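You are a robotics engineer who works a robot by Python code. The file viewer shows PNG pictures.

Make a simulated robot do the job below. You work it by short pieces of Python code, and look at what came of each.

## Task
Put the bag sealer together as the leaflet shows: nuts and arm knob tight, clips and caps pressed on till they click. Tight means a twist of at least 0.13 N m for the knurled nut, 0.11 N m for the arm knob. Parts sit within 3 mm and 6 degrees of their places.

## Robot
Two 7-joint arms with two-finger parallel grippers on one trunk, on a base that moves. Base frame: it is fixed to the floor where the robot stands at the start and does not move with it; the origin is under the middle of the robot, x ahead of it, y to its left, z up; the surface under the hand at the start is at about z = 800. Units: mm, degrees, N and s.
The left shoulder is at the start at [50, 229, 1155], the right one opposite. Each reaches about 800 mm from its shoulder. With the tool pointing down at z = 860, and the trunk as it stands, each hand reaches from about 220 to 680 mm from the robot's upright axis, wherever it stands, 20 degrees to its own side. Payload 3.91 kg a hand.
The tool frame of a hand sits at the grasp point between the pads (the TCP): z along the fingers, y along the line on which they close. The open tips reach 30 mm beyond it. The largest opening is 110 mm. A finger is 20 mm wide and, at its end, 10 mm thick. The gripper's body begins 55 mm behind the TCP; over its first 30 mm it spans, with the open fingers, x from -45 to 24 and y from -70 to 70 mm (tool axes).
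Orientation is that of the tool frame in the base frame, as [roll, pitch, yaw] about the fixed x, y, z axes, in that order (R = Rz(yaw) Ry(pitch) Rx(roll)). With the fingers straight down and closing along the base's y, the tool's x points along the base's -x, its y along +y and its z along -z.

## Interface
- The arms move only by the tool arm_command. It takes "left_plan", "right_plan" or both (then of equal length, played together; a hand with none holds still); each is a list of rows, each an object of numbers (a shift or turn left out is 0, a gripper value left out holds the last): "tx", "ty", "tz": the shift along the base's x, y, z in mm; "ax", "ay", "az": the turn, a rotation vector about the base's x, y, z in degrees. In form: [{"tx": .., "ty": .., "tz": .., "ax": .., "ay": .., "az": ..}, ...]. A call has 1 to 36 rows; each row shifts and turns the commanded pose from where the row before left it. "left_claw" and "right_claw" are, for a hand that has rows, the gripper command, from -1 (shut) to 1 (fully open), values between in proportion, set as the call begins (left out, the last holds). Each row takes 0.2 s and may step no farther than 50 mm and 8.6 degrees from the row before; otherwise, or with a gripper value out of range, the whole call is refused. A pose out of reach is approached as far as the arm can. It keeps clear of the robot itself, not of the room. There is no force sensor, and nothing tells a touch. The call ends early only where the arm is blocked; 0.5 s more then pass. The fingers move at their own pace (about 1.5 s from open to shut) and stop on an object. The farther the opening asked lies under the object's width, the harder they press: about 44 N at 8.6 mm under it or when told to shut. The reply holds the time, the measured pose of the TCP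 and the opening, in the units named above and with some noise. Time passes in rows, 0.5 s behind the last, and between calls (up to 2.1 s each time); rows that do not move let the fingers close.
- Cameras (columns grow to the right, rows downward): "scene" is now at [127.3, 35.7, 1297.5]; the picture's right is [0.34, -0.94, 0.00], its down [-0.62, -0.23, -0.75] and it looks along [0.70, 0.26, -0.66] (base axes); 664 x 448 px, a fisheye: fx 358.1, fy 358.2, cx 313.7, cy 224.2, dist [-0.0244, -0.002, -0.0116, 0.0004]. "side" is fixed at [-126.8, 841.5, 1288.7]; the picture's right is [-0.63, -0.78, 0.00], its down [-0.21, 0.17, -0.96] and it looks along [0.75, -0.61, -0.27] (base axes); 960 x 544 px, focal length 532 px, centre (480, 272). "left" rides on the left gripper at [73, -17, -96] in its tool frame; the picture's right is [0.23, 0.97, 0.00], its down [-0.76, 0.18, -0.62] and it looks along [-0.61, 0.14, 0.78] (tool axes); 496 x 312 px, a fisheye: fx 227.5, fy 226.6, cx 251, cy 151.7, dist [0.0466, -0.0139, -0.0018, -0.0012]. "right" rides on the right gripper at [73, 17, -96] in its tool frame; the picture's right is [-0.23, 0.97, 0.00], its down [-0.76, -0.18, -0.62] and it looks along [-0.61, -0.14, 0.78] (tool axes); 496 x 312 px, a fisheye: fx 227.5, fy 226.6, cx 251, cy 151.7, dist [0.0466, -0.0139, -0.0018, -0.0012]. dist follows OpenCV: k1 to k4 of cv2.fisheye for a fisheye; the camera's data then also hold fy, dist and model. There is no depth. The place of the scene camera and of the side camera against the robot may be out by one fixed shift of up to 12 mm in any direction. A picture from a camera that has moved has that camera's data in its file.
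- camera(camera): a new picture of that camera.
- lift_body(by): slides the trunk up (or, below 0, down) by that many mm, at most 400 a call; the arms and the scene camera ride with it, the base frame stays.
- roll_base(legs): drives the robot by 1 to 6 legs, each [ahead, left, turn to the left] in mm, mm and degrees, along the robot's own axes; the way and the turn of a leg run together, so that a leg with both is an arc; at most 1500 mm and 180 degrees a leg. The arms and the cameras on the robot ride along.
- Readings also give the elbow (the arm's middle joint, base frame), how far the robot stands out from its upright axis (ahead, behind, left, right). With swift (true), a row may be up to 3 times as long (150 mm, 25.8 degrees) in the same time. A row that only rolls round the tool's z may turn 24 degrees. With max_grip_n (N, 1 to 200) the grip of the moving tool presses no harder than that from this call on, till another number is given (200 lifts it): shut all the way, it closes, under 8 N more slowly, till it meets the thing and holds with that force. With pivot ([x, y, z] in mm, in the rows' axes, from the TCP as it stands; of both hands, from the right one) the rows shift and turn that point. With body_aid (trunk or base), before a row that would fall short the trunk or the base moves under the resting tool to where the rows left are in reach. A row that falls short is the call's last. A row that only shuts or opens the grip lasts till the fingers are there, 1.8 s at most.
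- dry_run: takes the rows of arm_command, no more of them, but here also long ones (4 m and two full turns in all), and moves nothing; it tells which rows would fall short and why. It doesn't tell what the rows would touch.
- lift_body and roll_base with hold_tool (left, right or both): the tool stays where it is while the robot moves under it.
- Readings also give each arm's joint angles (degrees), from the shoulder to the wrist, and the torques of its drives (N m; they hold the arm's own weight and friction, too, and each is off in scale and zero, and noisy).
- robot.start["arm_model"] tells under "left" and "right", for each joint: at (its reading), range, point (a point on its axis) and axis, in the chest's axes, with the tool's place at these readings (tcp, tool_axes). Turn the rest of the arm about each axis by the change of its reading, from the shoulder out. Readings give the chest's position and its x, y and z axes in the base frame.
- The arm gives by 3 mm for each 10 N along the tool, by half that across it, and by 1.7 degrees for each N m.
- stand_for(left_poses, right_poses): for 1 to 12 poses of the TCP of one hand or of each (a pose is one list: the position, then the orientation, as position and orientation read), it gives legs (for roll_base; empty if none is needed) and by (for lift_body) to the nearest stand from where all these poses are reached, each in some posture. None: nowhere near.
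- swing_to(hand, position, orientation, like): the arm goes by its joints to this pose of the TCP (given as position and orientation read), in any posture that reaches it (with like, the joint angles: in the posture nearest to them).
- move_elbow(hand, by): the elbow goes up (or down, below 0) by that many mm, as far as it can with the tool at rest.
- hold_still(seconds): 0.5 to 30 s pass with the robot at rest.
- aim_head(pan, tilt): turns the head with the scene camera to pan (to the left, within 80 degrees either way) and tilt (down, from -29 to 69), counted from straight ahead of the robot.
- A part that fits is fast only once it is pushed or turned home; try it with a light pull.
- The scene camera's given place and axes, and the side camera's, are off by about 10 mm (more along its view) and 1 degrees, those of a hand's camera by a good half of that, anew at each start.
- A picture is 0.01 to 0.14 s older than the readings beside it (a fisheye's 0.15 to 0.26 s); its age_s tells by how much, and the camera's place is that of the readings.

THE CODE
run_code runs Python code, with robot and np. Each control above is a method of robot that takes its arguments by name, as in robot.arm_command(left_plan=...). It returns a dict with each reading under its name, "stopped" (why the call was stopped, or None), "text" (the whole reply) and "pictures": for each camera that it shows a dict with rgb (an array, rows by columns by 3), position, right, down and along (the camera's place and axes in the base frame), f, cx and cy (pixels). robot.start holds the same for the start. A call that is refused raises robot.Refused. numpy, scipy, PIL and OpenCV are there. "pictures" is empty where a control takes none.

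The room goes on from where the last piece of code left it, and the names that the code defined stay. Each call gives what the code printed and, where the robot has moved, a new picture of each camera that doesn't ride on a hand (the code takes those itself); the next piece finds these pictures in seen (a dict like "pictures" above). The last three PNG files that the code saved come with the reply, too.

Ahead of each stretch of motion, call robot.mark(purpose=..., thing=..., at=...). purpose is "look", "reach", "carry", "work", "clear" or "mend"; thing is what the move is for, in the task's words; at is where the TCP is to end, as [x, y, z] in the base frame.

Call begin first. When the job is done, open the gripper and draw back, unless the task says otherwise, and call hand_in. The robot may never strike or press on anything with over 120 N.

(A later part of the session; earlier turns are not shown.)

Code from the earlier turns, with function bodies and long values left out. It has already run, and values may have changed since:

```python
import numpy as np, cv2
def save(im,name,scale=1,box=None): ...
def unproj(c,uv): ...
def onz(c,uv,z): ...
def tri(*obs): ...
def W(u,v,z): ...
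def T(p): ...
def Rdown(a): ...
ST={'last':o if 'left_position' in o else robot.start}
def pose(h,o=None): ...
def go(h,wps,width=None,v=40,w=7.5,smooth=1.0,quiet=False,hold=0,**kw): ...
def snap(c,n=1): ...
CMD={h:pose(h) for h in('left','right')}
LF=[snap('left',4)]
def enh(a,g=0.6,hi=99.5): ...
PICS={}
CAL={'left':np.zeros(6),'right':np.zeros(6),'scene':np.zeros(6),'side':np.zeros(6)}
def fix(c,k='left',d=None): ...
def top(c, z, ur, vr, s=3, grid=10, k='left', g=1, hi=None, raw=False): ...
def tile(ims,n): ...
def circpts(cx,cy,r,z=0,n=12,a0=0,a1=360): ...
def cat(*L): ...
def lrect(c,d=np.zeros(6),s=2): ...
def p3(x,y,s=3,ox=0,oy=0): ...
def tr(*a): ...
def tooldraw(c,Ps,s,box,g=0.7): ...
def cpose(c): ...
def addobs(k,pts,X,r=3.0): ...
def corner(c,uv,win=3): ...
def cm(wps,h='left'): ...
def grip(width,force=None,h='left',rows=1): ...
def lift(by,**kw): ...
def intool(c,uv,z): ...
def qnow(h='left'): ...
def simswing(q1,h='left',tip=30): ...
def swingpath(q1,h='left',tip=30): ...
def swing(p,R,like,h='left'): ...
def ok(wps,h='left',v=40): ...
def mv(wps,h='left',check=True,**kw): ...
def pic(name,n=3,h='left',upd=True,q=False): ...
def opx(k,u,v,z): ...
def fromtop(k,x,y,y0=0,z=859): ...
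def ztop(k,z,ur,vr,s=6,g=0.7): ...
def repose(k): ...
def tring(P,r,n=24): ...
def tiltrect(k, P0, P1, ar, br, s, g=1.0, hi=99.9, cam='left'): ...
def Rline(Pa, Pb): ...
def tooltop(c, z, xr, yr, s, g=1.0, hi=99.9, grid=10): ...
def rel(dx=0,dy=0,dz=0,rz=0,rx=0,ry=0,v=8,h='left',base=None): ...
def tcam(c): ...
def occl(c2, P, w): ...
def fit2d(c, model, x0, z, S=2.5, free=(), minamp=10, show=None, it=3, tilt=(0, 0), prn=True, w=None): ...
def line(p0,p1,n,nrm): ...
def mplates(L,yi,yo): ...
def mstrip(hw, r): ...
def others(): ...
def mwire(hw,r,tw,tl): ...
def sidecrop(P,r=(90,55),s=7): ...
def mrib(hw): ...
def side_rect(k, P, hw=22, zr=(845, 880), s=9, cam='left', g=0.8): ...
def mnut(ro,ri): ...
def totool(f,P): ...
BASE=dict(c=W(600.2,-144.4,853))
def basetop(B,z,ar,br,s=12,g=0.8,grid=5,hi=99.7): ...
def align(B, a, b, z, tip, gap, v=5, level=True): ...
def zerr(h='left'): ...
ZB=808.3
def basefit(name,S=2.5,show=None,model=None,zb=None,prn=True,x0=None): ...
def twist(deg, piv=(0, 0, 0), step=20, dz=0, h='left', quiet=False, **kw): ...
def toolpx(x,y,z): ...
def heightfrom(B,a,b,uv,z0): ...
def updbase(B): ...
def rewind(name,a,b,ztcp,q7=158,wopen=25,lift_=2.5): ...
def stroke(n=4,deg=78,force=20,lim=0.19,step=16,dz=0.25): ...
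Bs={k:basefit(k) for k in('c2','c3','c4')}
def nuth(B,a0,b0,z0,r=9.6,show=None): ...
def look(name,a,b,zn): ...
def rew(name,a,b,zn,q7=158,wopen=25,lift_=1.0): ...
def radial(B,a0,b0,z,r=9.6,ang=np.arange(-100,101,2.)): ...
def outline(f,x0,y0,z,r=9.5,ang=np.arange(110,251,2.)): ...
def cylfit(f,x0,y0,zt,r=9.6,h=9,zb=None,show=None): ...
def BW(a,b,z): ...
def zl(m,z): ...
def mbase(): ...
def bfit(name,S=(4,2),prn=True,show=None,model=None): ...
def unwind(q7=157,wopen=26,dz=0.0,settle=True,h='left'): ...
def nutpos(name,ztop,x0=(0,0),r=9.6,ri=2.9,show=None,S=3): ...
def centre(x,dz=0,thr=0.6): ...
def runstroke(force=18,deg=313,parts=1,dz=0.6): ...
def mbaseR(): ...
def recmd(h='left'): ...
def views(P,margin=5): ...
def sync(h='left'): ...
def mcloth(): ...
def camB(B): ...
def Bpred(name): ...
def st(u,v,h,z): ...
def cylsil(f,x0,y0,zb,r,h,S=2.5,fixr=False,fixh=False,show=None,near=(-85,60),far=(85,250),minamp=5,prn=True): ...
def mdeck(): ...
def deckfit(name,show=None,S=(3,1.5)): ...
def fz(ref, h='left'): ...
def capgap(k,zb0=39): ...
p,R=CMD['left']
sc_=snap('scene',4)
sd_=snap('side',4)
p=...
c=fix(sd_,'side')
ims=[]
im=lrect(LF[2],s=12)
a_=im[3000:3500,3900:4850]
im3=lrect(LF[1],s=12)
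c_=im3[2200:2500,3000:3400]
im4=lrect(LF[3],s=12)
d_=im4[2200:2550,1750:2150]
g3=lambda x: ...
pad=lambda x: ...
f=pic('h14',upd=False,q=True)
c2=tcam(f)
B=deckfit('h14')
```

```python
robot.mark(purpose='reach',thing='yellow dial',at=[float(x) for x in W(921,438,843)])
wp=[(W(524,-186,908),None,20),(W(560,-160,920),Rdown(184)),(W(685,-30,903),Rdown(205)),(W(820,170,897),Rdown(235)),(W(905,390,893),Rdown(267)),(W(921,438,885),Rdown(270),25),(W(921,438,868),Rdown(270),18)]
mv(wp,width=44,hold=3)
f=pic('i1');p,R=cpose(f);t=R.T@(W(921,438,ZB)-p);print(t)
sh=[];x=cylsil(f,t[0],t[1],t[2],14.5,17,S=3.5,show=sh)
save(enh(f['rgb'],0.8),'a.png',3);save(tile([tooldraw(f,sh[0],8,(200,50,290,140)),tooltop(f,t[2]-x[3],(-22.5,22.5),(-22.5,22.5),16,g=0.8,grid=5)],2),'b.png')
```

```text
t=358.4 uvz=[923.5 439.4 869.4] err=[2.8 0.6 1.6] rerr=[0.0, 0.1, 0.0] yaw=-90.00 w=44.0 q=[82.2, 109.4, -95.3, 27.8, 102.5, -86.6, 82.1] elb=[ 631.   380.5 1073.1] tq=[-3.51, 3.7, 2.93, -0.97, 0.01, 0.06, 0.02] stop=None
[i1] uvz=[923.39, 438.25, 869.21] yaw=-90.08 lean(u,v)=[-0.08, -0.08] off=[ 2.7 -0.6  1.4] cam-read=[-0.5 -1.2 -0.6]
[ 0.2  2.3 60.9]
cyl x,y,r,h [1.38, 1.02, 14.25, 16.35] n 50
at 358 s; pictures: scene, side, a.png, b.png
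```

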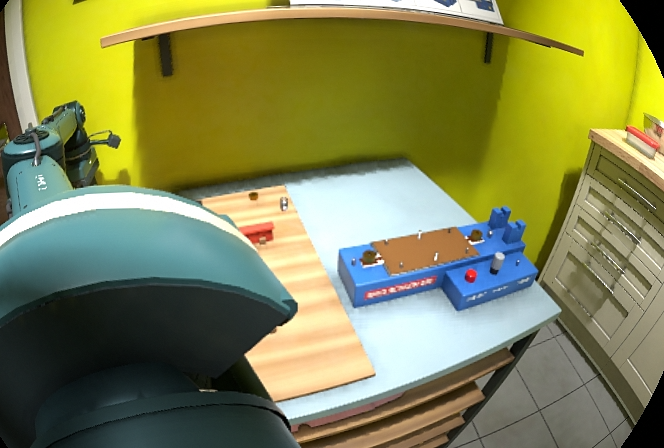

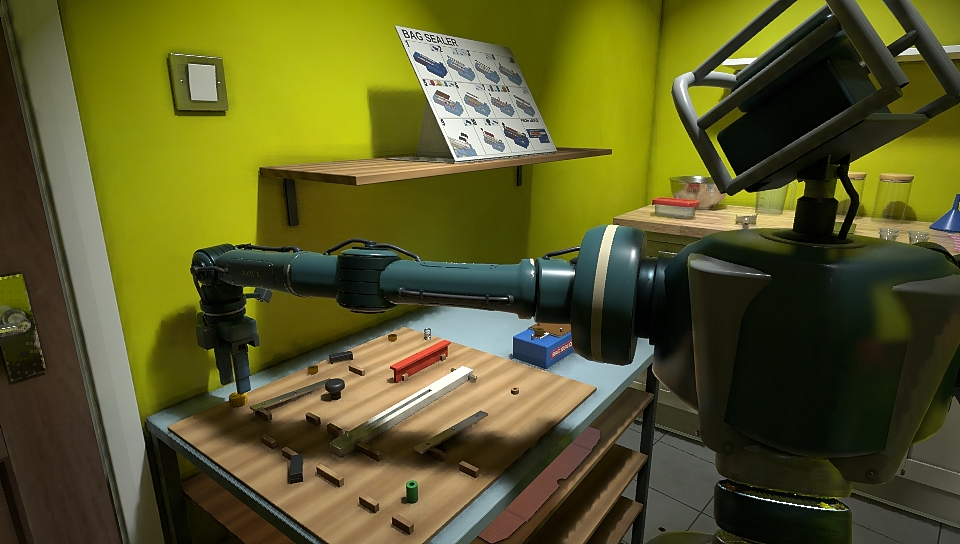

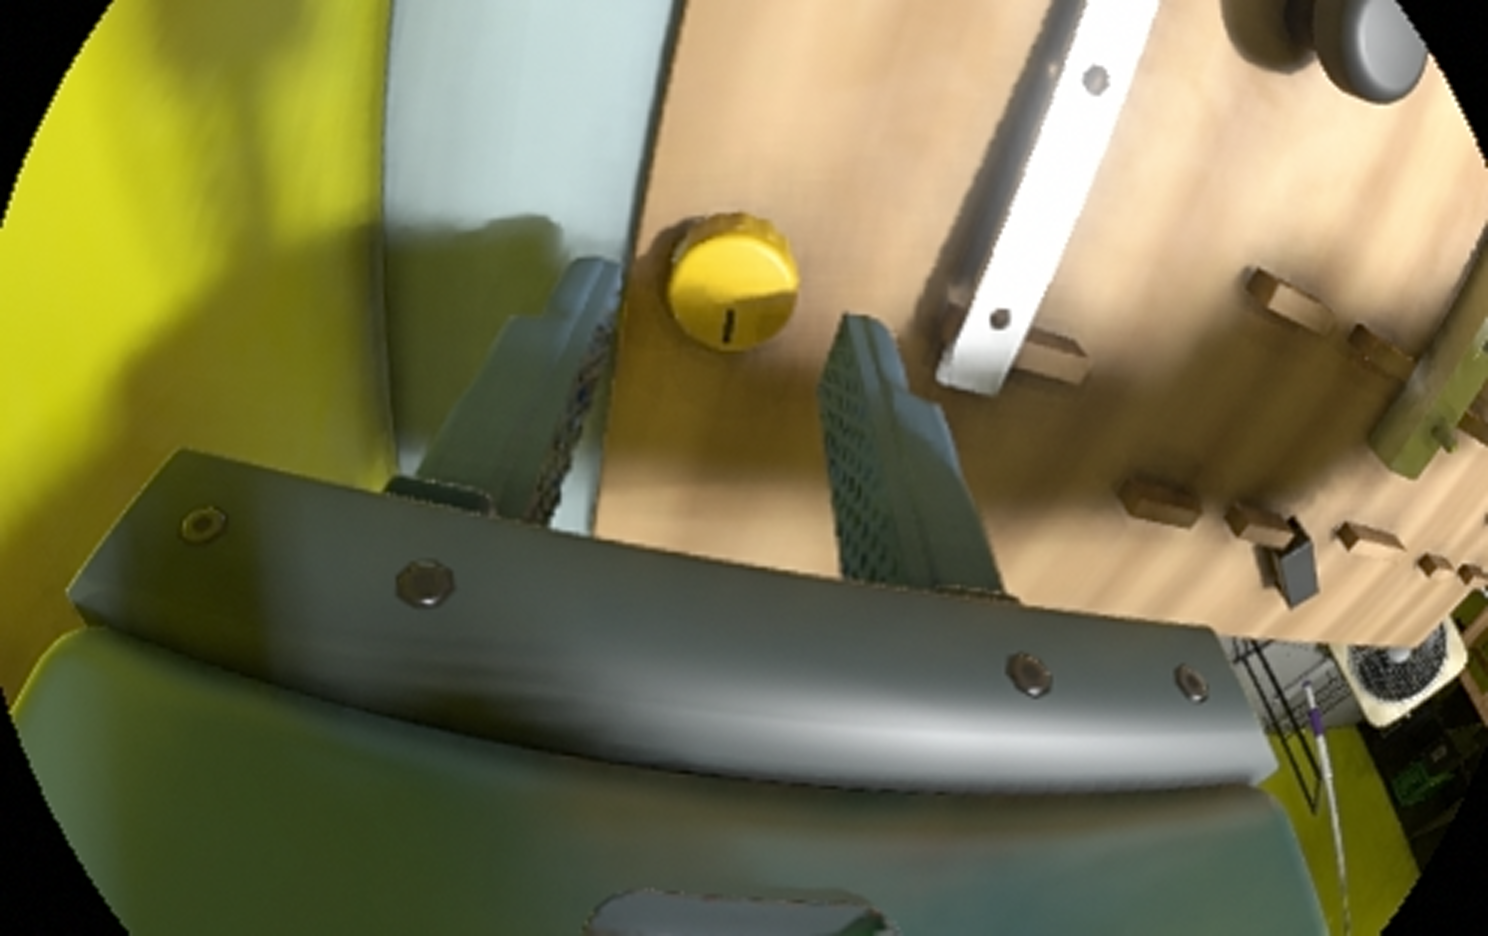

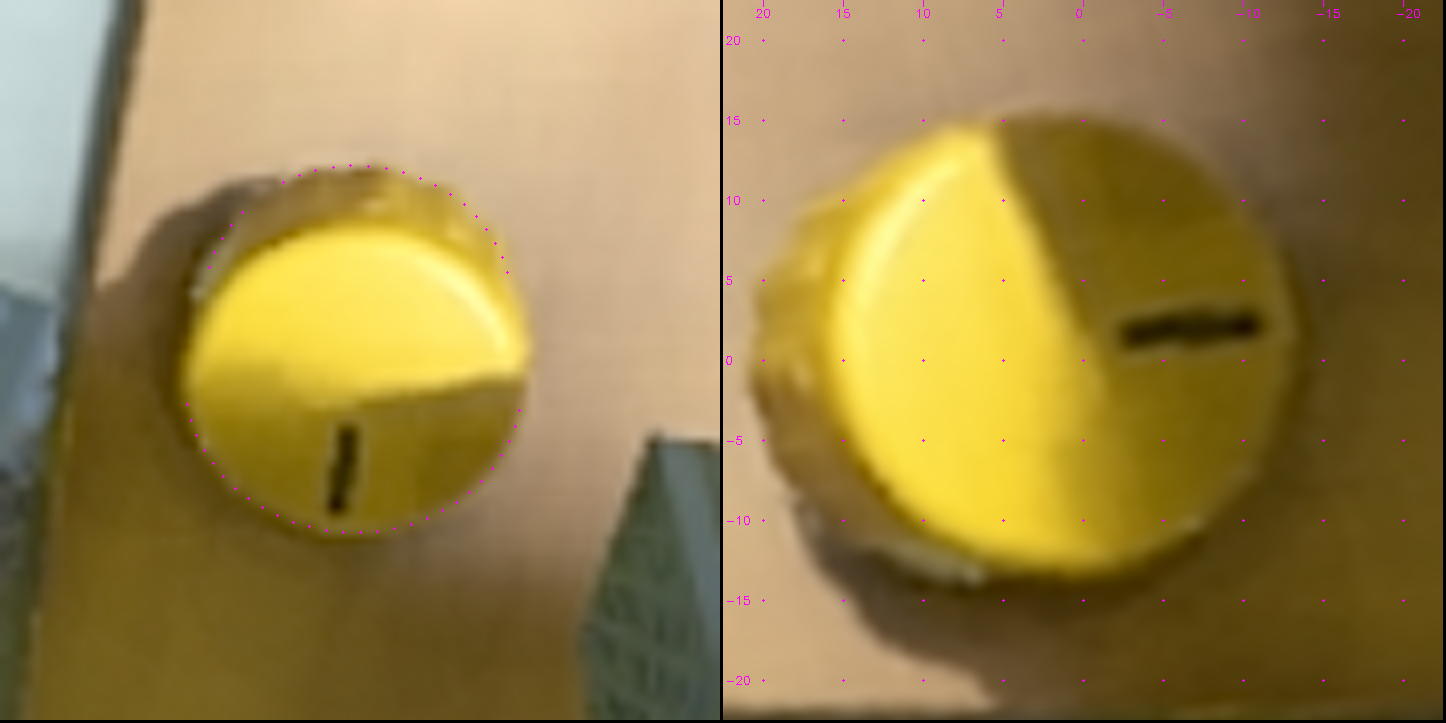

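```python
go('left',[rel(1.3,1.0,9,v=12),rel(1.3,1.0,23.9,v=10)],quiet=True)
go('left',[],width=0,hold=1,max_grip_n=40)
zg=pose('left')[0][2];sync()
robot.mark(purpose='carry',thing='yellow dial',at=[float(x) for x in BW(-150,-70,878)])
BASE['c']=W(599.3,-145.4,855.2);BASE['th']=2.85
yw=180-BASE['th']-5;L_=BW(-150.1,-69.8,893)
mv([(W(919,436,880),None,22),(W(900,390,897),Rdown(267)),(W(815,170,899),Rdown(238)),(W(685,-45,906),Rdown(205)),(W(635,-130,926),Rdown(190)),(L_+W(10,22,33),Rdown(yw+1)),(L_+W(0,0,18),Rdown(yw),18),(L_,Rdown(yw),12)],hold=3)
f=pic('i2');sh=[]
def mdeck(): return cat(zl(line((-16.4,-92),(-16.4,-62),14,(1,0)),0),zl(line((-183,-94),(-183,-52),16,(-1,0)),0),zl(line((-50,-42.3),(-178,-42.3),30,(0,1)),0),circpts(-95.1,-69.8,7.3,n=14,a0=200,a1=350),zl(line((-22,-97.3),(-178,-97.3),40,(0,-1)),0))
B=deckfit('i2',show=sh);print(B(-150.1,-69.8,847),B.th)
x=cylsil(f,0,0,zg-ZB,14.25,16.5,fixr=True,near=(-60,35),far=(125,215),show=sh)
save(tooldraw(f,np.vstack(sh),4,(90,10,420,170)),'a.png');save(tile([tooltop(f,zg-ZB-16.5,(-22.5,22.5),(-22.5,22.5),12,g=0.8,grid=5),basetop(B,840.4,(-190,-80),(-110,-42),s=7.95,grid=10)[:540]],2),'b.png')
```

```text
t=360.4 uvz=[921.2 437.6 845.5] err=[1.5 0.1 1.6] rerr=[0.0, 0.1, 0.0] yaw=-90.00 w=28.5 q=[87.5, 109.8, -102.2, 29.2, 103.2, -83.8, 83.0] elb=[ 629.9  382.  1064.6] tq=[-3.21, 1.29, 2.78, -1.46, 0.02, -0.01, 0.01] stop=None
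t=366.6 uvz=[ 521.8 -290.3  890. ] err=[ 0.   0.7 -2.8] rerr=[0.21, 0.07, 0.05] yaw=172.20 w=28.5 q=[83.3, 33.2, -74.1, 66.6, 80.0, -99.0, 98.3] elb=[ 585.1    0.2 1037.7] tq=[16.6, 0.07, 4.66, 1.08, -0.03, -0.13, 0.0] stop=None
[i2] uvz=[521.84, -290.05, 890.08] yaw=172.19 lean(u,v)=[0.04, 0.18] off=[ 0.   1.  -2.7] cam-read=[-0.3  1.6 -0. ]
  [i2] base centre [599.6, -144.5, 855.2] turn vs table 2.62
fit [-57.32, 154.37, 84.88] +- [0.1, 0.12, 0.05] n 79 med px 0.22
  [i2] base centre [599.63, -144.75, 855.2] turn vs table 2.69
[-1.2 -1.3 43.1] 84.8782501507699
cyl x,y,r,h [0.04, -0.15, 14.25, 17.11] n 52
at 367 s; pictures: scene, side, a.png, b.png
```

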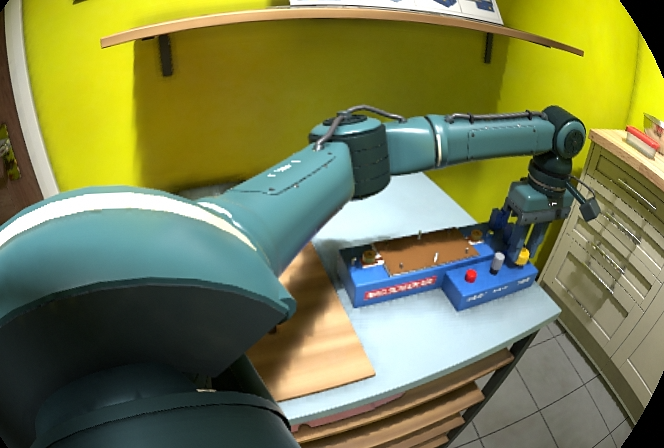

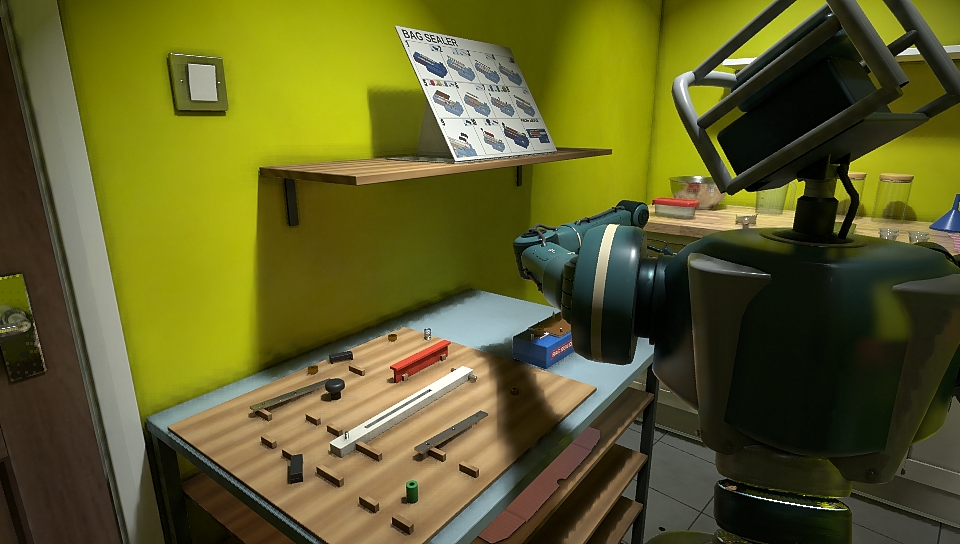

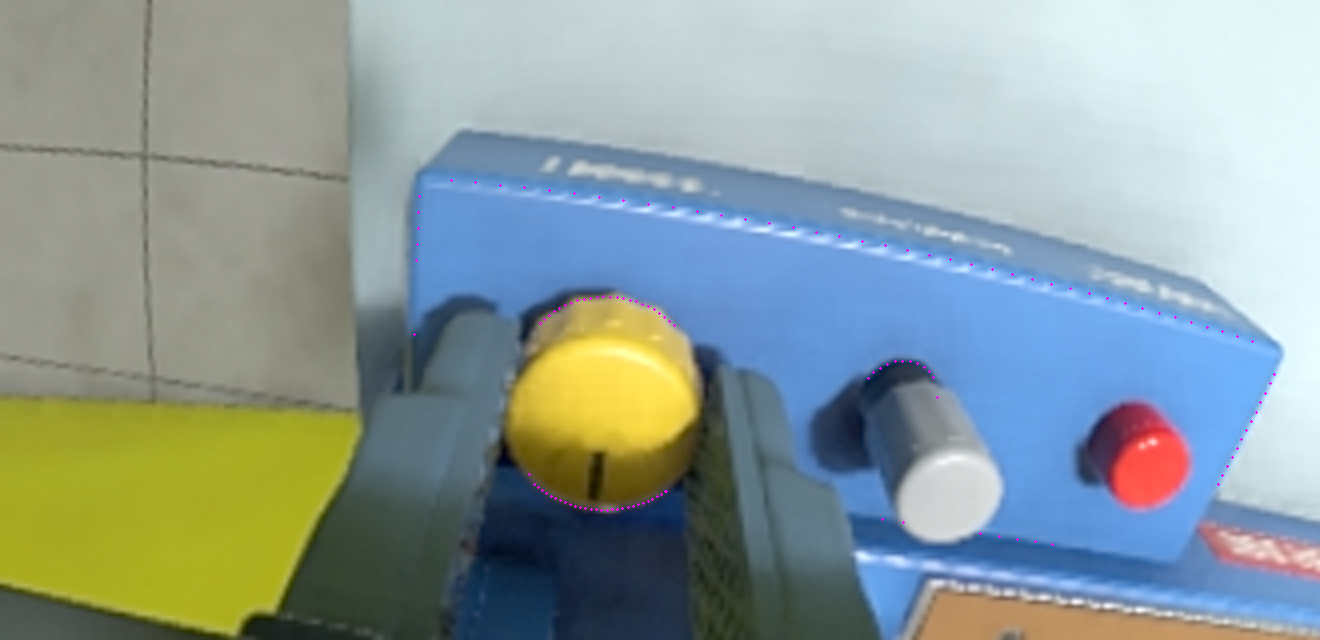

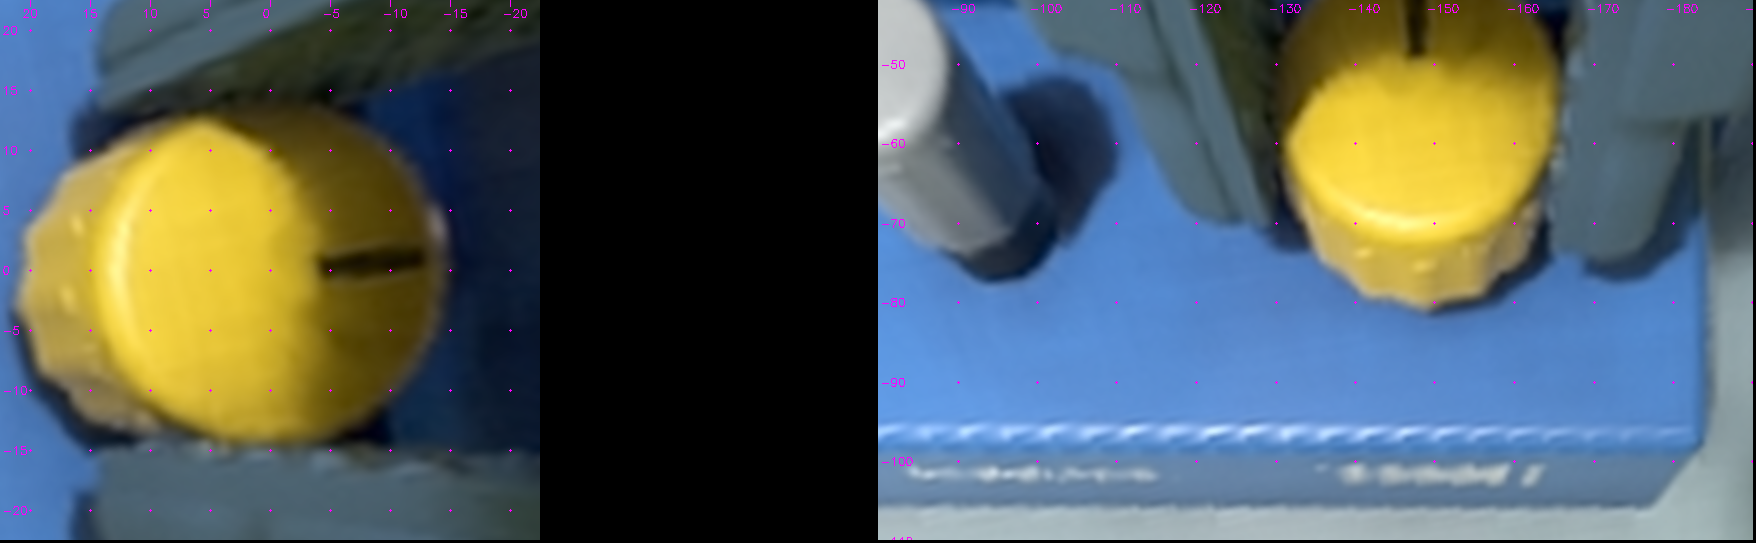

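```python
t=B(-150.7,-70.2,847);d=t[:2]-x[:2];print(d);sync();ref=ST['last']['left_joint torques']
base0=rel(d[0],d[1],0)[:2]
go('left',[rel(0,0,2,v=3,base=base0),rel(0,0,12.0,v=3,base=base0)],hold=2);print('F',fz(ref))
```

```text
[-0.9 -1.8]
t=368.3 uvz=[ 522.  -292.3  884.3] err=[-0.5 -0.1  6.3] rerr=[0.1, -0.01, 0.05] yaw=172.20 w=28.5 q=[82.7, 32.6, -74.1, 65.3, 79.4, -98.4, 97.6] elb=[ 581.5   -0.8 1036.9] tq=[11.08, -0.19, 3.06, 0.98, -0.02, 0.81, -0.01] stop=None
F [ 1.1  4.4 10.1]
at 368 s; pictures: scene, side
```

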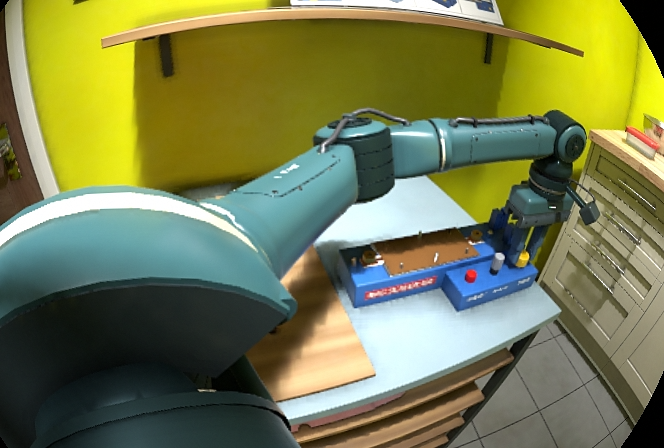

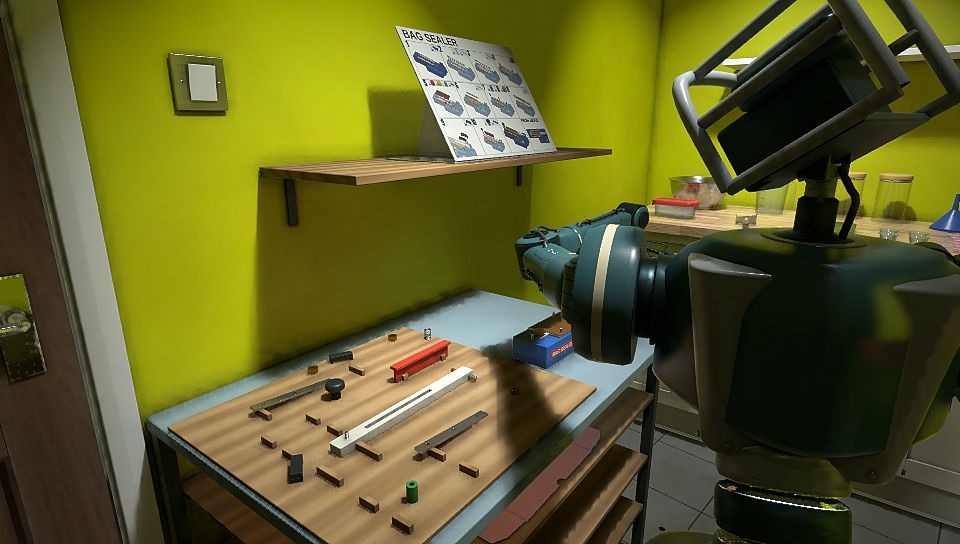

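```python
f=pic('i3',upd=False,n=5);sh=[];B=deckfit('i3',show=sh);print(B(-150.7,-70.2,847),B.th)
x=cylsil(f,0,0,zg-ZB,14.25,16.5,fixr=True,near=(-60,35),far=(125,215),show=sh)
ims=[]
for k in('i3','g3','h2','u1'):
    Bk=deckfit(k) if k!='u1' else Bs[k];print(k,camB(Bk).round(1))
    im=basetop(Bk,840.4,(-190,-80),(-105,-40),s=7.5,grid=5);cv2.putText(im,k,(700,480),0,0.6,(255,0,0),2);ims.append(im)
save(tile(ims,2),'a.png')
```

```text
[i3] uvz=[522.71, -293.09, 885.0] yaw=172.24 lean(u,v)=[0.06, 0.19] off=[ 0.2 -0.8  7. ] cam-read=[ 1.2 -0.5  1.2]
  [i3] base centre [599.81, -144.84, 855.2] turn vs table 2.51
fit [-56.38, 157.18, 84.77] +- [0.1, 0.09, 0.05] n 78 med px 0.22
  [i3] base centre [599.83, -144.81, 855.2] turn vs table 2.52
[-0.2  0.7 38. ] 84.76934502726759
cyl x,y,r,h [0.02, -0.21, 14.25, 17.07] n 49
  [i3] base centre [599.81, -144.84, 855.2] turn vs table 2.51
fit [-56.38, 157.18, 84.77] +- [0.1, 0.09, 0.05] n 78 med px 0.22
  [i3] base centre [599.83, -144.81, 855.2] turn vs table 2.52
i3 [-156.3 -137.7  980.6]
  [g3] base centre [600.17, -145.29, 855.2] turn vs table 3.08
fit [-69.55, 43.72, 90.75] +- [0.11, 0.08, 0.05] n 90 med px 0.17
  [g3] base centre [600.23, -145.35, 855.2] turn vs table 3.11
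g3 [ -55.5 -135.3  974.1]
  [h2] base centre [600.28, -145.18, 855.2] turn vs table 2.78
fit [-71.07, 96.28, 90.36] +- [0.1, 0.1, 0.06] n 62 med px 0.12
  [h2] base centre [600.29, -145.15, 855.2] turn vs table 2.79
h2 [-106.4 -136.4 1010. ]
u1 [ -84.7 -139.2 1027.1]
at 368 s; pictures: a.png
```

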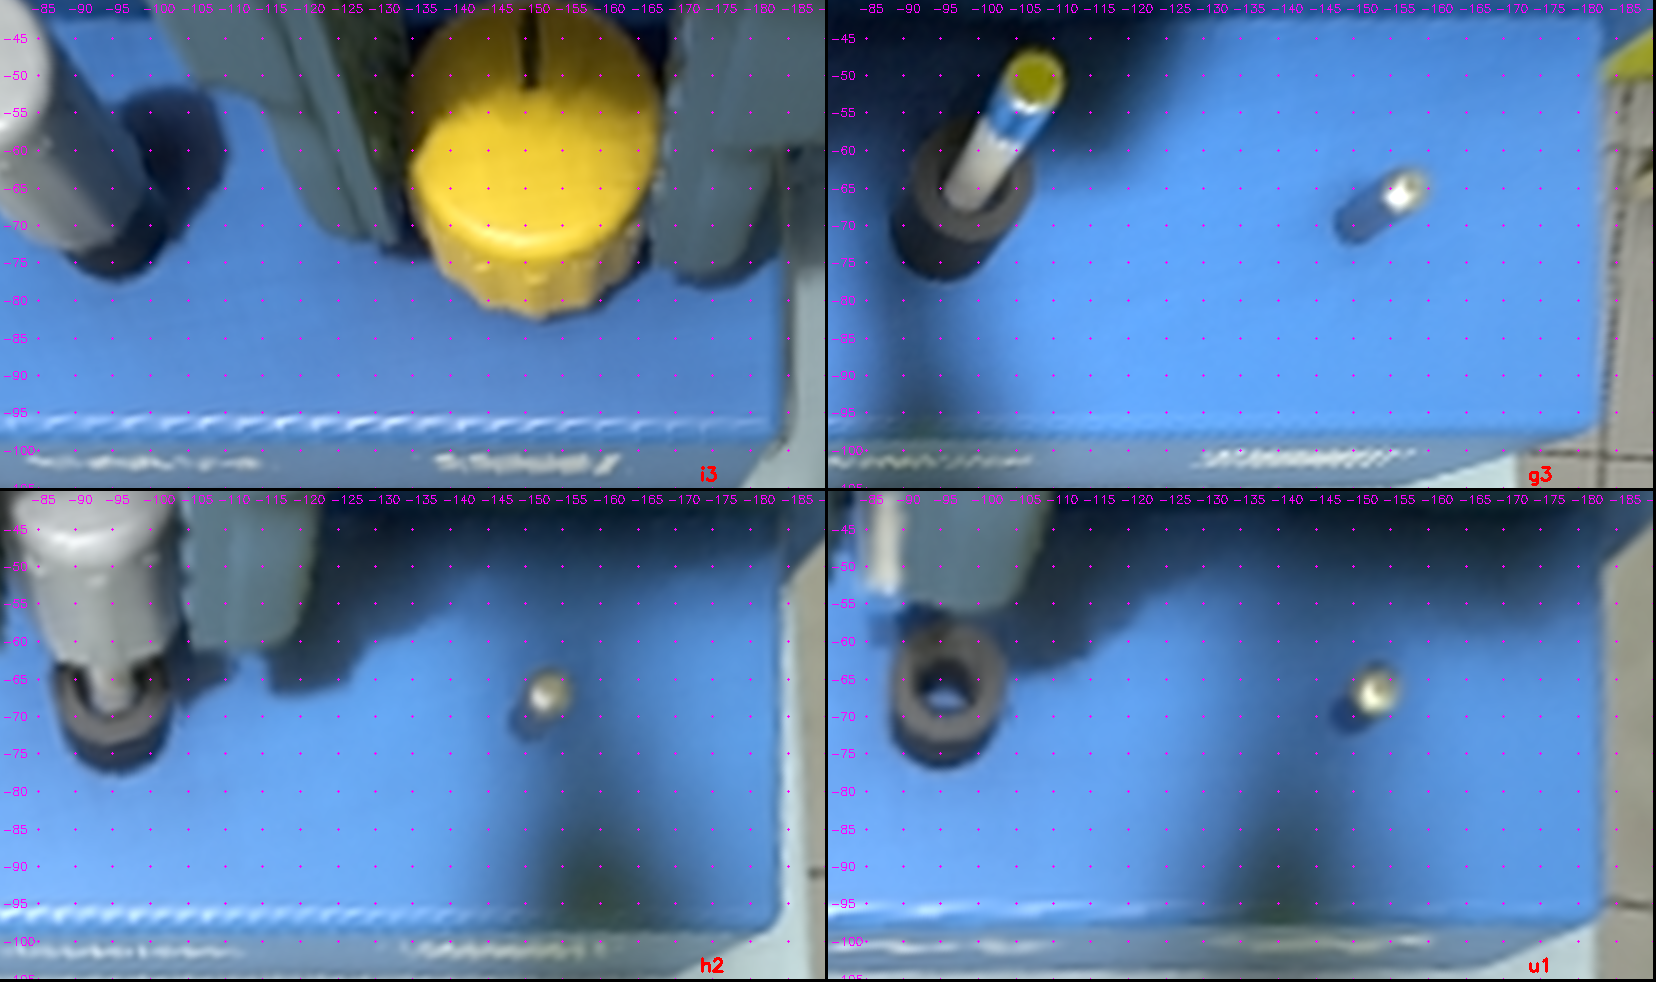

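```python
base0=rel(-0.1,1.0,0,base=base0)[:2]
go('left',[rel(0,0,11.0,v=1,base=base0)],hold=2);print('F',fz(ref))
```

```text
t=369.4 uvz=[ 523.1 -291.7  879.9] err=[ 0.4 -0.4  0.9] rerr=[0.21, 0.07, 0.05] yaw=172.20 w=28.5 q=[82.3, 33.0, -74.1, 65.8, 79.4, -98.0, 97.7] elb=[ 584.8    0.3 1033.6] tq=[16.48, 2.15, 5.02, 1.01, -0.37, -0.01, -0.03] stop=None
F [-1.8  0.6 -0.4]
at 369 s; pictures: scene, side
```

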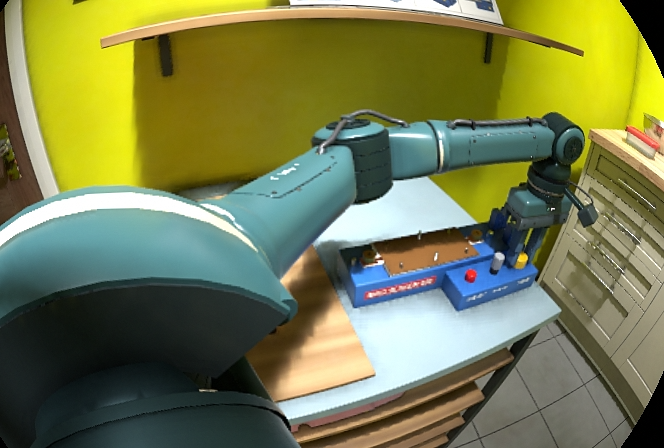

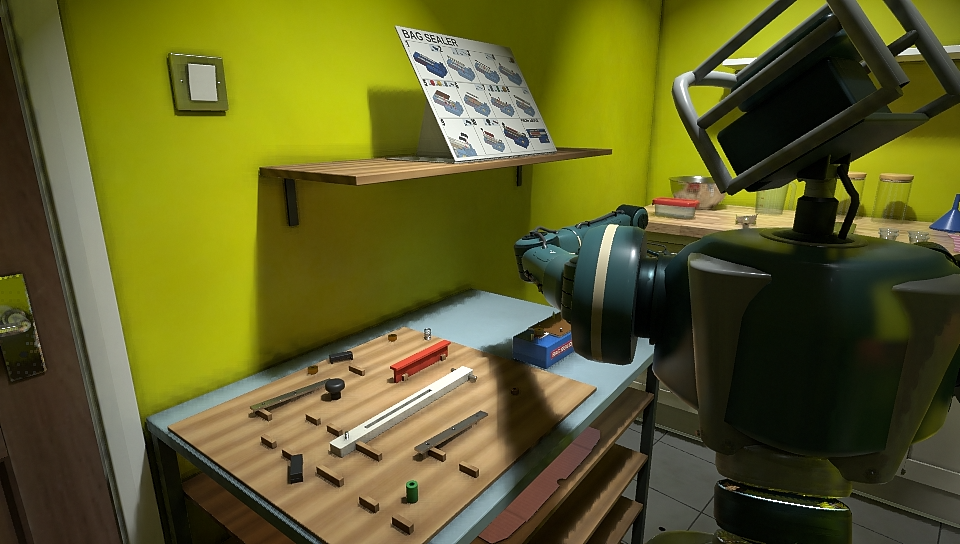

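```python
robot.mark(purpose='work',thing='yellow dial',at=[float(x) for x in BW(-150,-70,877.6)])
base0=rel(0.25,0,11,base=base0)[:2]
go('left',[rel(0,0,3,v=3,base=base0),rel(0,1.5,18,v=4,base=base0)],hold=1);F=fz(ref);print('F',F)
zs=pose('left')[0][2];dz_=base0[0][2]-(zs-0.3)
go('left',[rel(0,0.2,dz_+3,v=6,base=base0),rel(0,0,dz_-1.5,v=2,base=base0)],hold=2);print('F',fz(ref))
```

```text
t=370.8 uvz=[ 521.3 -289.9  876.2] err=[-1.3 -0.1 15.2] rerr=[-0.37, 0.25, 0.05] yaw=172.20 w=28.5 q=[81.5, 33.1, -73.8, 65.9, 79.0, -97.2, 97.4] elb=[ 584.7    1.5 1030.1] tq=[4.21, 1.5, 0.19, -0.29, -0.42, 0.46, 0.0] stop=None
F [-1.2  3.3 21.5]
t=372.5 uvz=[ 521.4 -290.   876.2] err=[-1.1  1.2 -1.2] rerr=[0.05, 0.4, -0.05] yaw=172.10 w=28.5 q=[82.1, 33.4, -75.1, 66.2, 80.0, -96.8, 97.8] elb=[ 582.1    2.5 1033. ] tq=[19.08, 2.34, 6.18, 0.65, -0.65, 0.05, -0.04] stop=None
F [-3.2  1.5 -4.6]
at 373 s; pictures: scene, side
```

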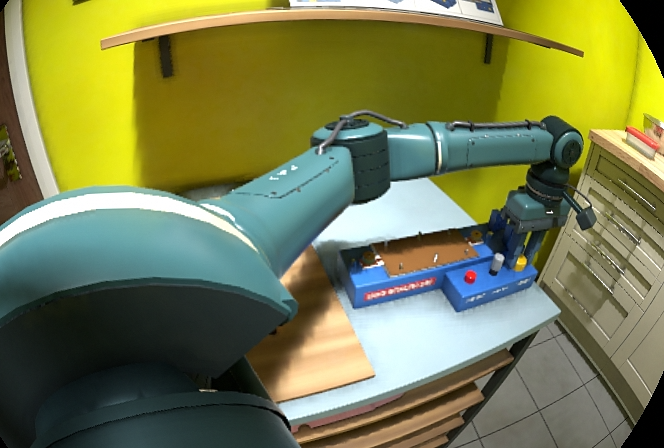

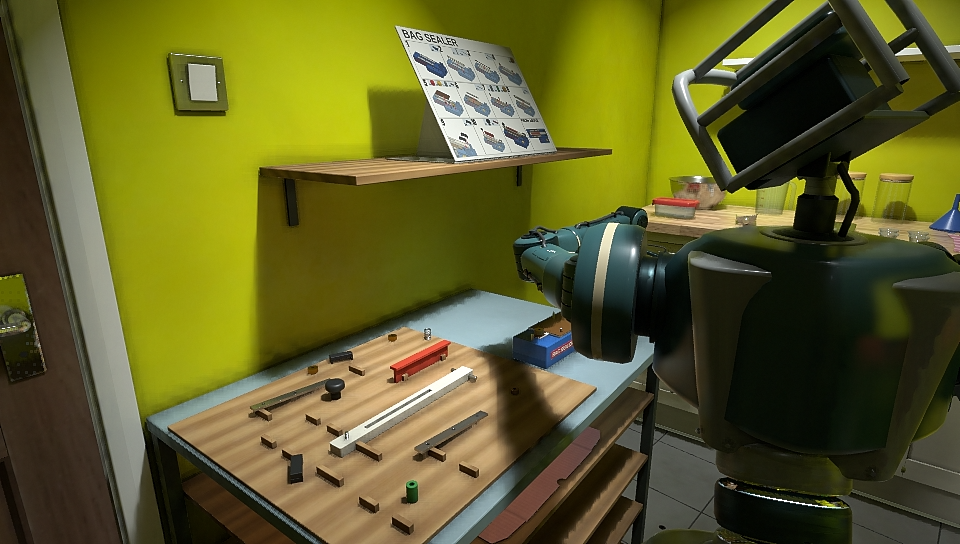

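```python
robot.mark(purpose='clear',thing='yellow dial',at=[float(x) for x in BW(-150,-70,915)])
p,R=CMD['left'];go('left',[(p+W(-0.3,0,-2.8),R,3)],hold=1,quiet=True)
go('left',[],width=36,hold=1);sync()
H=[]
for nm,obs in(('r',[('h1',p3(262,344)),('g1',p3(1281,411))]),('m',[('h1',p3(427,389)),('g1',p3(1380,458)),('i1',p3(1096,80))]),('l',[('h1',p3(629,442)),('i1',p3(1001,319))])):
    H.append(tr(*obs))
ims=[]
for k in('i1','h1','g1'):
    ims.append(tiltrect(k,H[0],H[2],(-30,150),(-20,20),7))
save(tile(ims,1),'a.png')
```

```text
t=373.6 uvz=[ 523.3 -291.7  877.8] err=[ 1.1 -0.5  3.2] rerr=[0.06, 0.4, -0.15] yaw=172.00 w=35.4 q=[82.1, 33.4, -75.0, 66.0, 79.9, -96.7, 97.5] elb=[ 582.1    2.5 1033. ] tq=[16.51, -0.06, 4.77, 1.07, 0.04, -0.11, -0.01] stop=None
[857.  309.6 813.6] [0.4, 0.4]
[857.8 367.9 819.3] [0.9, 1.2, 1.5]
[858.6 427.4 823. ] [0.4, 0.4]
at 374 s; pictures: scene, side, a.png
```

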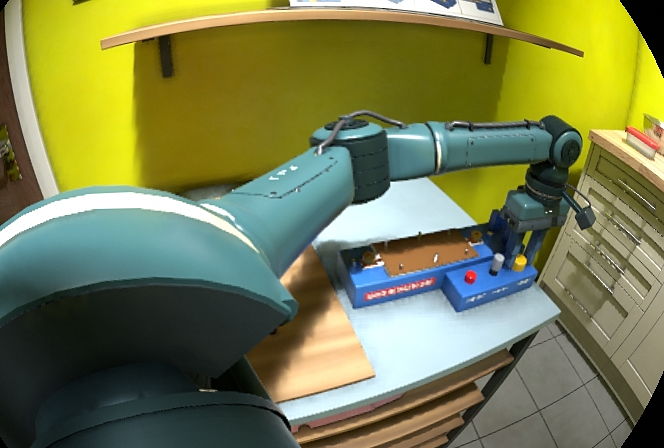

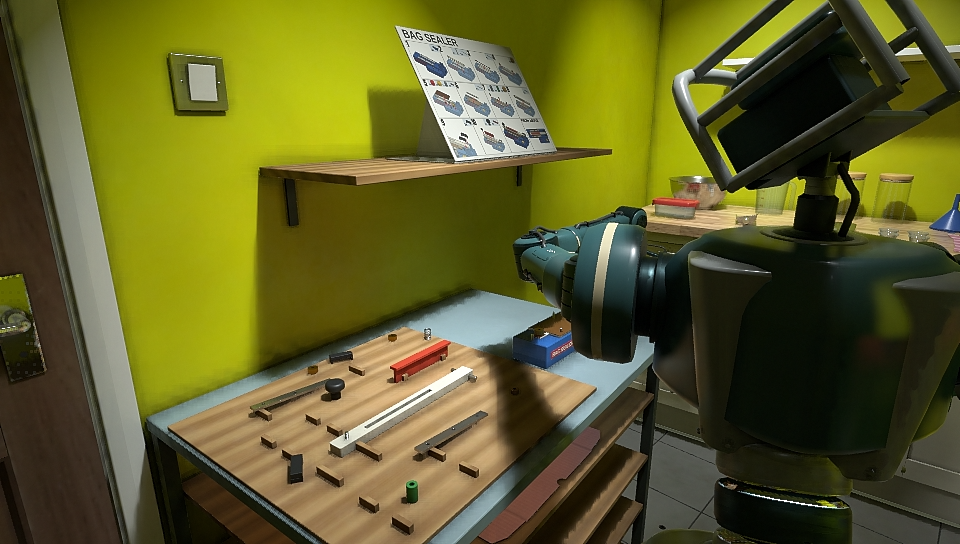

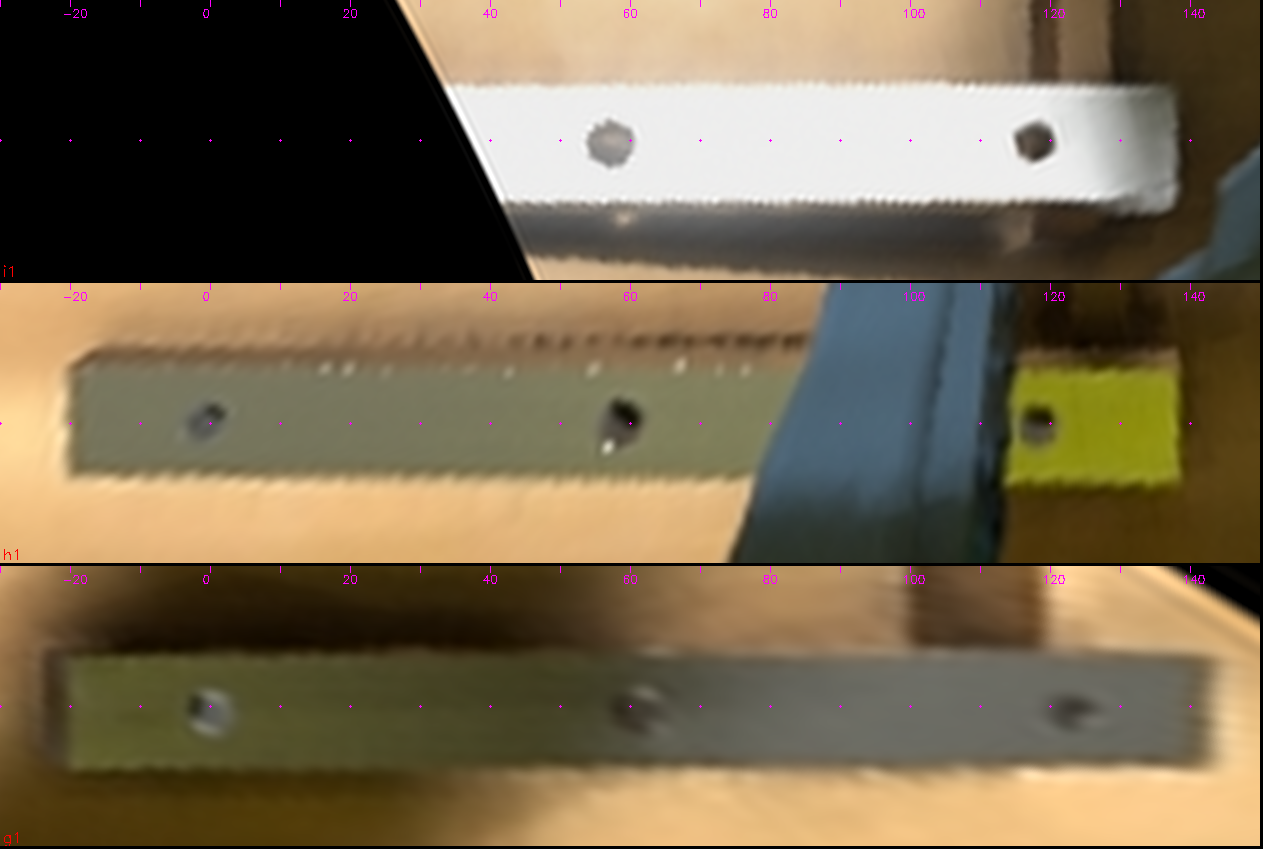

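```python
Cb=W(857.8,368,818.6);ex=W(1.6,117.8,9.7);Rb=Rline(Cb+ex,Cb);G=Cb-25.2*Rb[:,2]
robot.mark(purpose='reach',thing='clamp bar',at=[float(x) for x in G])
wp=[(BW(-150,-70,915),None,20),(BW(-120,-60,926),Rdown(168)),(W(625,-130,922),Rdown(150)),(W(690,-40,902),Rdown(135)),(W(820,170,897),Rdown(108)),(G-44*Rb[:,2]+W(-3,-20,3),Rb),(G-36*Rb[:,2],Rb,25),(G-20*Rb[:,2],Rb,16)]
mv(wp,width=30,hold=3)
f=pic('j1');p,R=cpose(f);t=R.T@(Cb-p);print(t)
def mbar(): return cat(line((-76,8),(76,8),50,(0,1)),line((80,-5),(80,5),5,(1,0)),line((-80,-5),(-80,5),5,(-1,0)),line((-76,-8),(76,-8),50,(0,-1)),*[circpts(x,0,3.3 if x==0 else 2.8,n=12) for x in(-60,0,60)])
sh=[];x=fit2d(f,mbar,[t[0],t[1],0],t[2],S=2.5,minamp=5,show=sh)
save(tooldraw(f,sh[0],3,(0,0,496,312)),'a.png');save(tooltop(f,t[2],(-85,75),(-20,20),8),'b.png')
```

```text
t=379.1 uvz=[857.4 365.2 861.1] err=[-0.1  0.2 -2.3] rerr=[0.29, -0.0, 0.08] yaw=89.30 w=29.5 q=[79.0, 125.5, -92.2, 74.4, 94.5, -83.0, -67.7] elb=[ 573.9  442.1 1091.1] tq=[-4.4, 4.54, 5.04, -0.64, -0.13, -0.06, 0.02] stop=None
[j1] uvz=[857.09, 364.71, 860.63] yaw=89.29 lean(u,v)=[0.14, 5.05] off=[-0.4 -0.4 -2.8] cam-read=[-0.8 -0.1 -1.1]
[-0.4  0.6 42.2]
fit [-1.58, 1.69, 0.05] +- [0.08, 0.02, 0.03] n 114 med px 0.09
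at 379 s; pictures: scene, side, a.png, b.png
```

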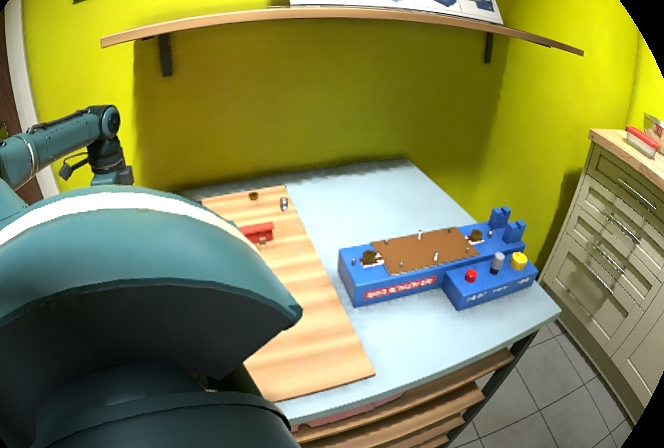

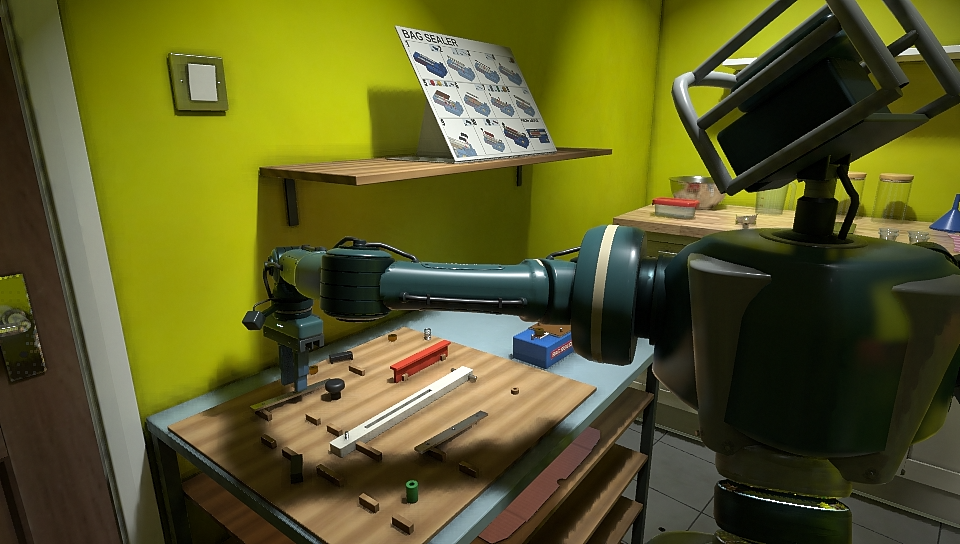

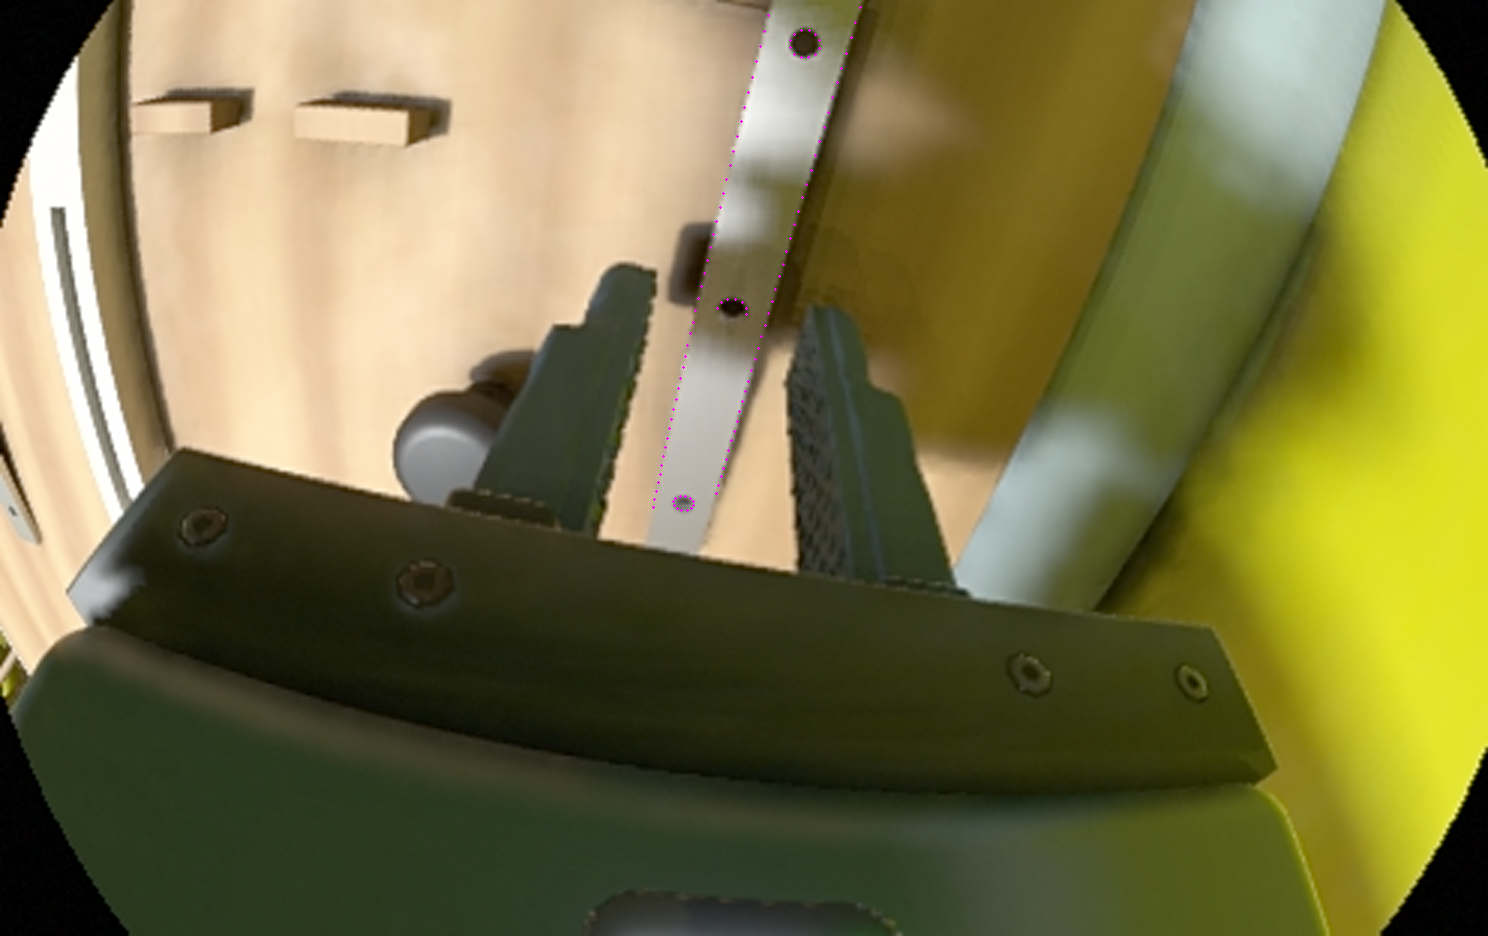

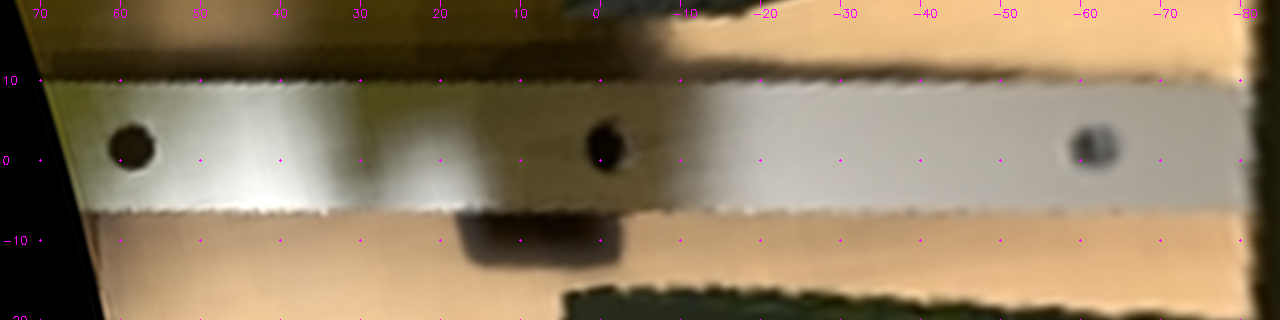

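```python
go('left',[rel(-1.5,1.7,7,v=10),rel(-1.5,1.7,17,v=8)],quiet=True)
go('left',[],width=0,hold=1,max_grip_n=35);sync()
robot.mark(purpose='carry',thing='clamp bar',at=[float(x) for x in BW(0,28,885)])
yw=90-BASE['th'];L_=BW(0,28,905);p=pose('left')[0]
mv([(p+W(0,-1,18),None,12),(p+W(-3,-15,48),Rdown(89),20),(W(815,170,898),Rdown(88.5)),(W(695,-85,905),Rdown(yw)),(L_+W(18,12,9),Rdown(yw)),(L_+W(0,0,6),Rdown(yw),15),(L_,Rdown(yw),8)],hold=3)
f=pic('j2');sh=[];xb=fit2d(f,mbar,[0,0,0],25.2,S=2.5,minamp=5,show=sh)
save(tooldraw(f,sh[0],3,(0,0,496,312)),'a.png')
Bp=Bpred('j2');save(basetop(Bp,856,(-90,90),(-50,50),s=7,grid=10),'b.png')
```

```text
t=381.0 uvz=[859.1 366.  844.3] err=[-0.1  1.  -2.1] rerr=[0.29, -0.0, 0.08] yaw=89.30 w=15.8 q=[80.1, 124.6, -95.3, 73.5, 94.6, -80.7, -67.8] elb=[ 575.2  445.5 1090. ] tq=[-3.7, 3.16, 4.91, -0.91, -0.12, -0.12, -0.02] stop=None
t=385.7 uvz=[ 626.4 -148.2  904.6] err=[-0.6 -2.2 -0.2] rerr=[0.3, 0.08, -0.15] yaw=87.00 w=15.7 q=[78.5, 64.0, -70.0, 92.2, 85.4, -100.1, 8.3] elb=[ 665.8  144.6 1044.3] tq=[11.7, 2.92, 5.51, 0.85, 0.07, -0.12, -0.02] stop=None
[j2] uvz=[626.83, -149.13, 904.71] yaw=87.10 lean(u,v)=[0.09, 0.39] off=[-0.1 -3.1 -0.1] cam-read=[ 0.6 -0.8  0. ]
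fit [0.41, -0.26, 0.09] +- [0.09, 0.04, 0.05] n 65 med px 0.1
at 386 s; pictures: scene, side, a.png, b.png
```

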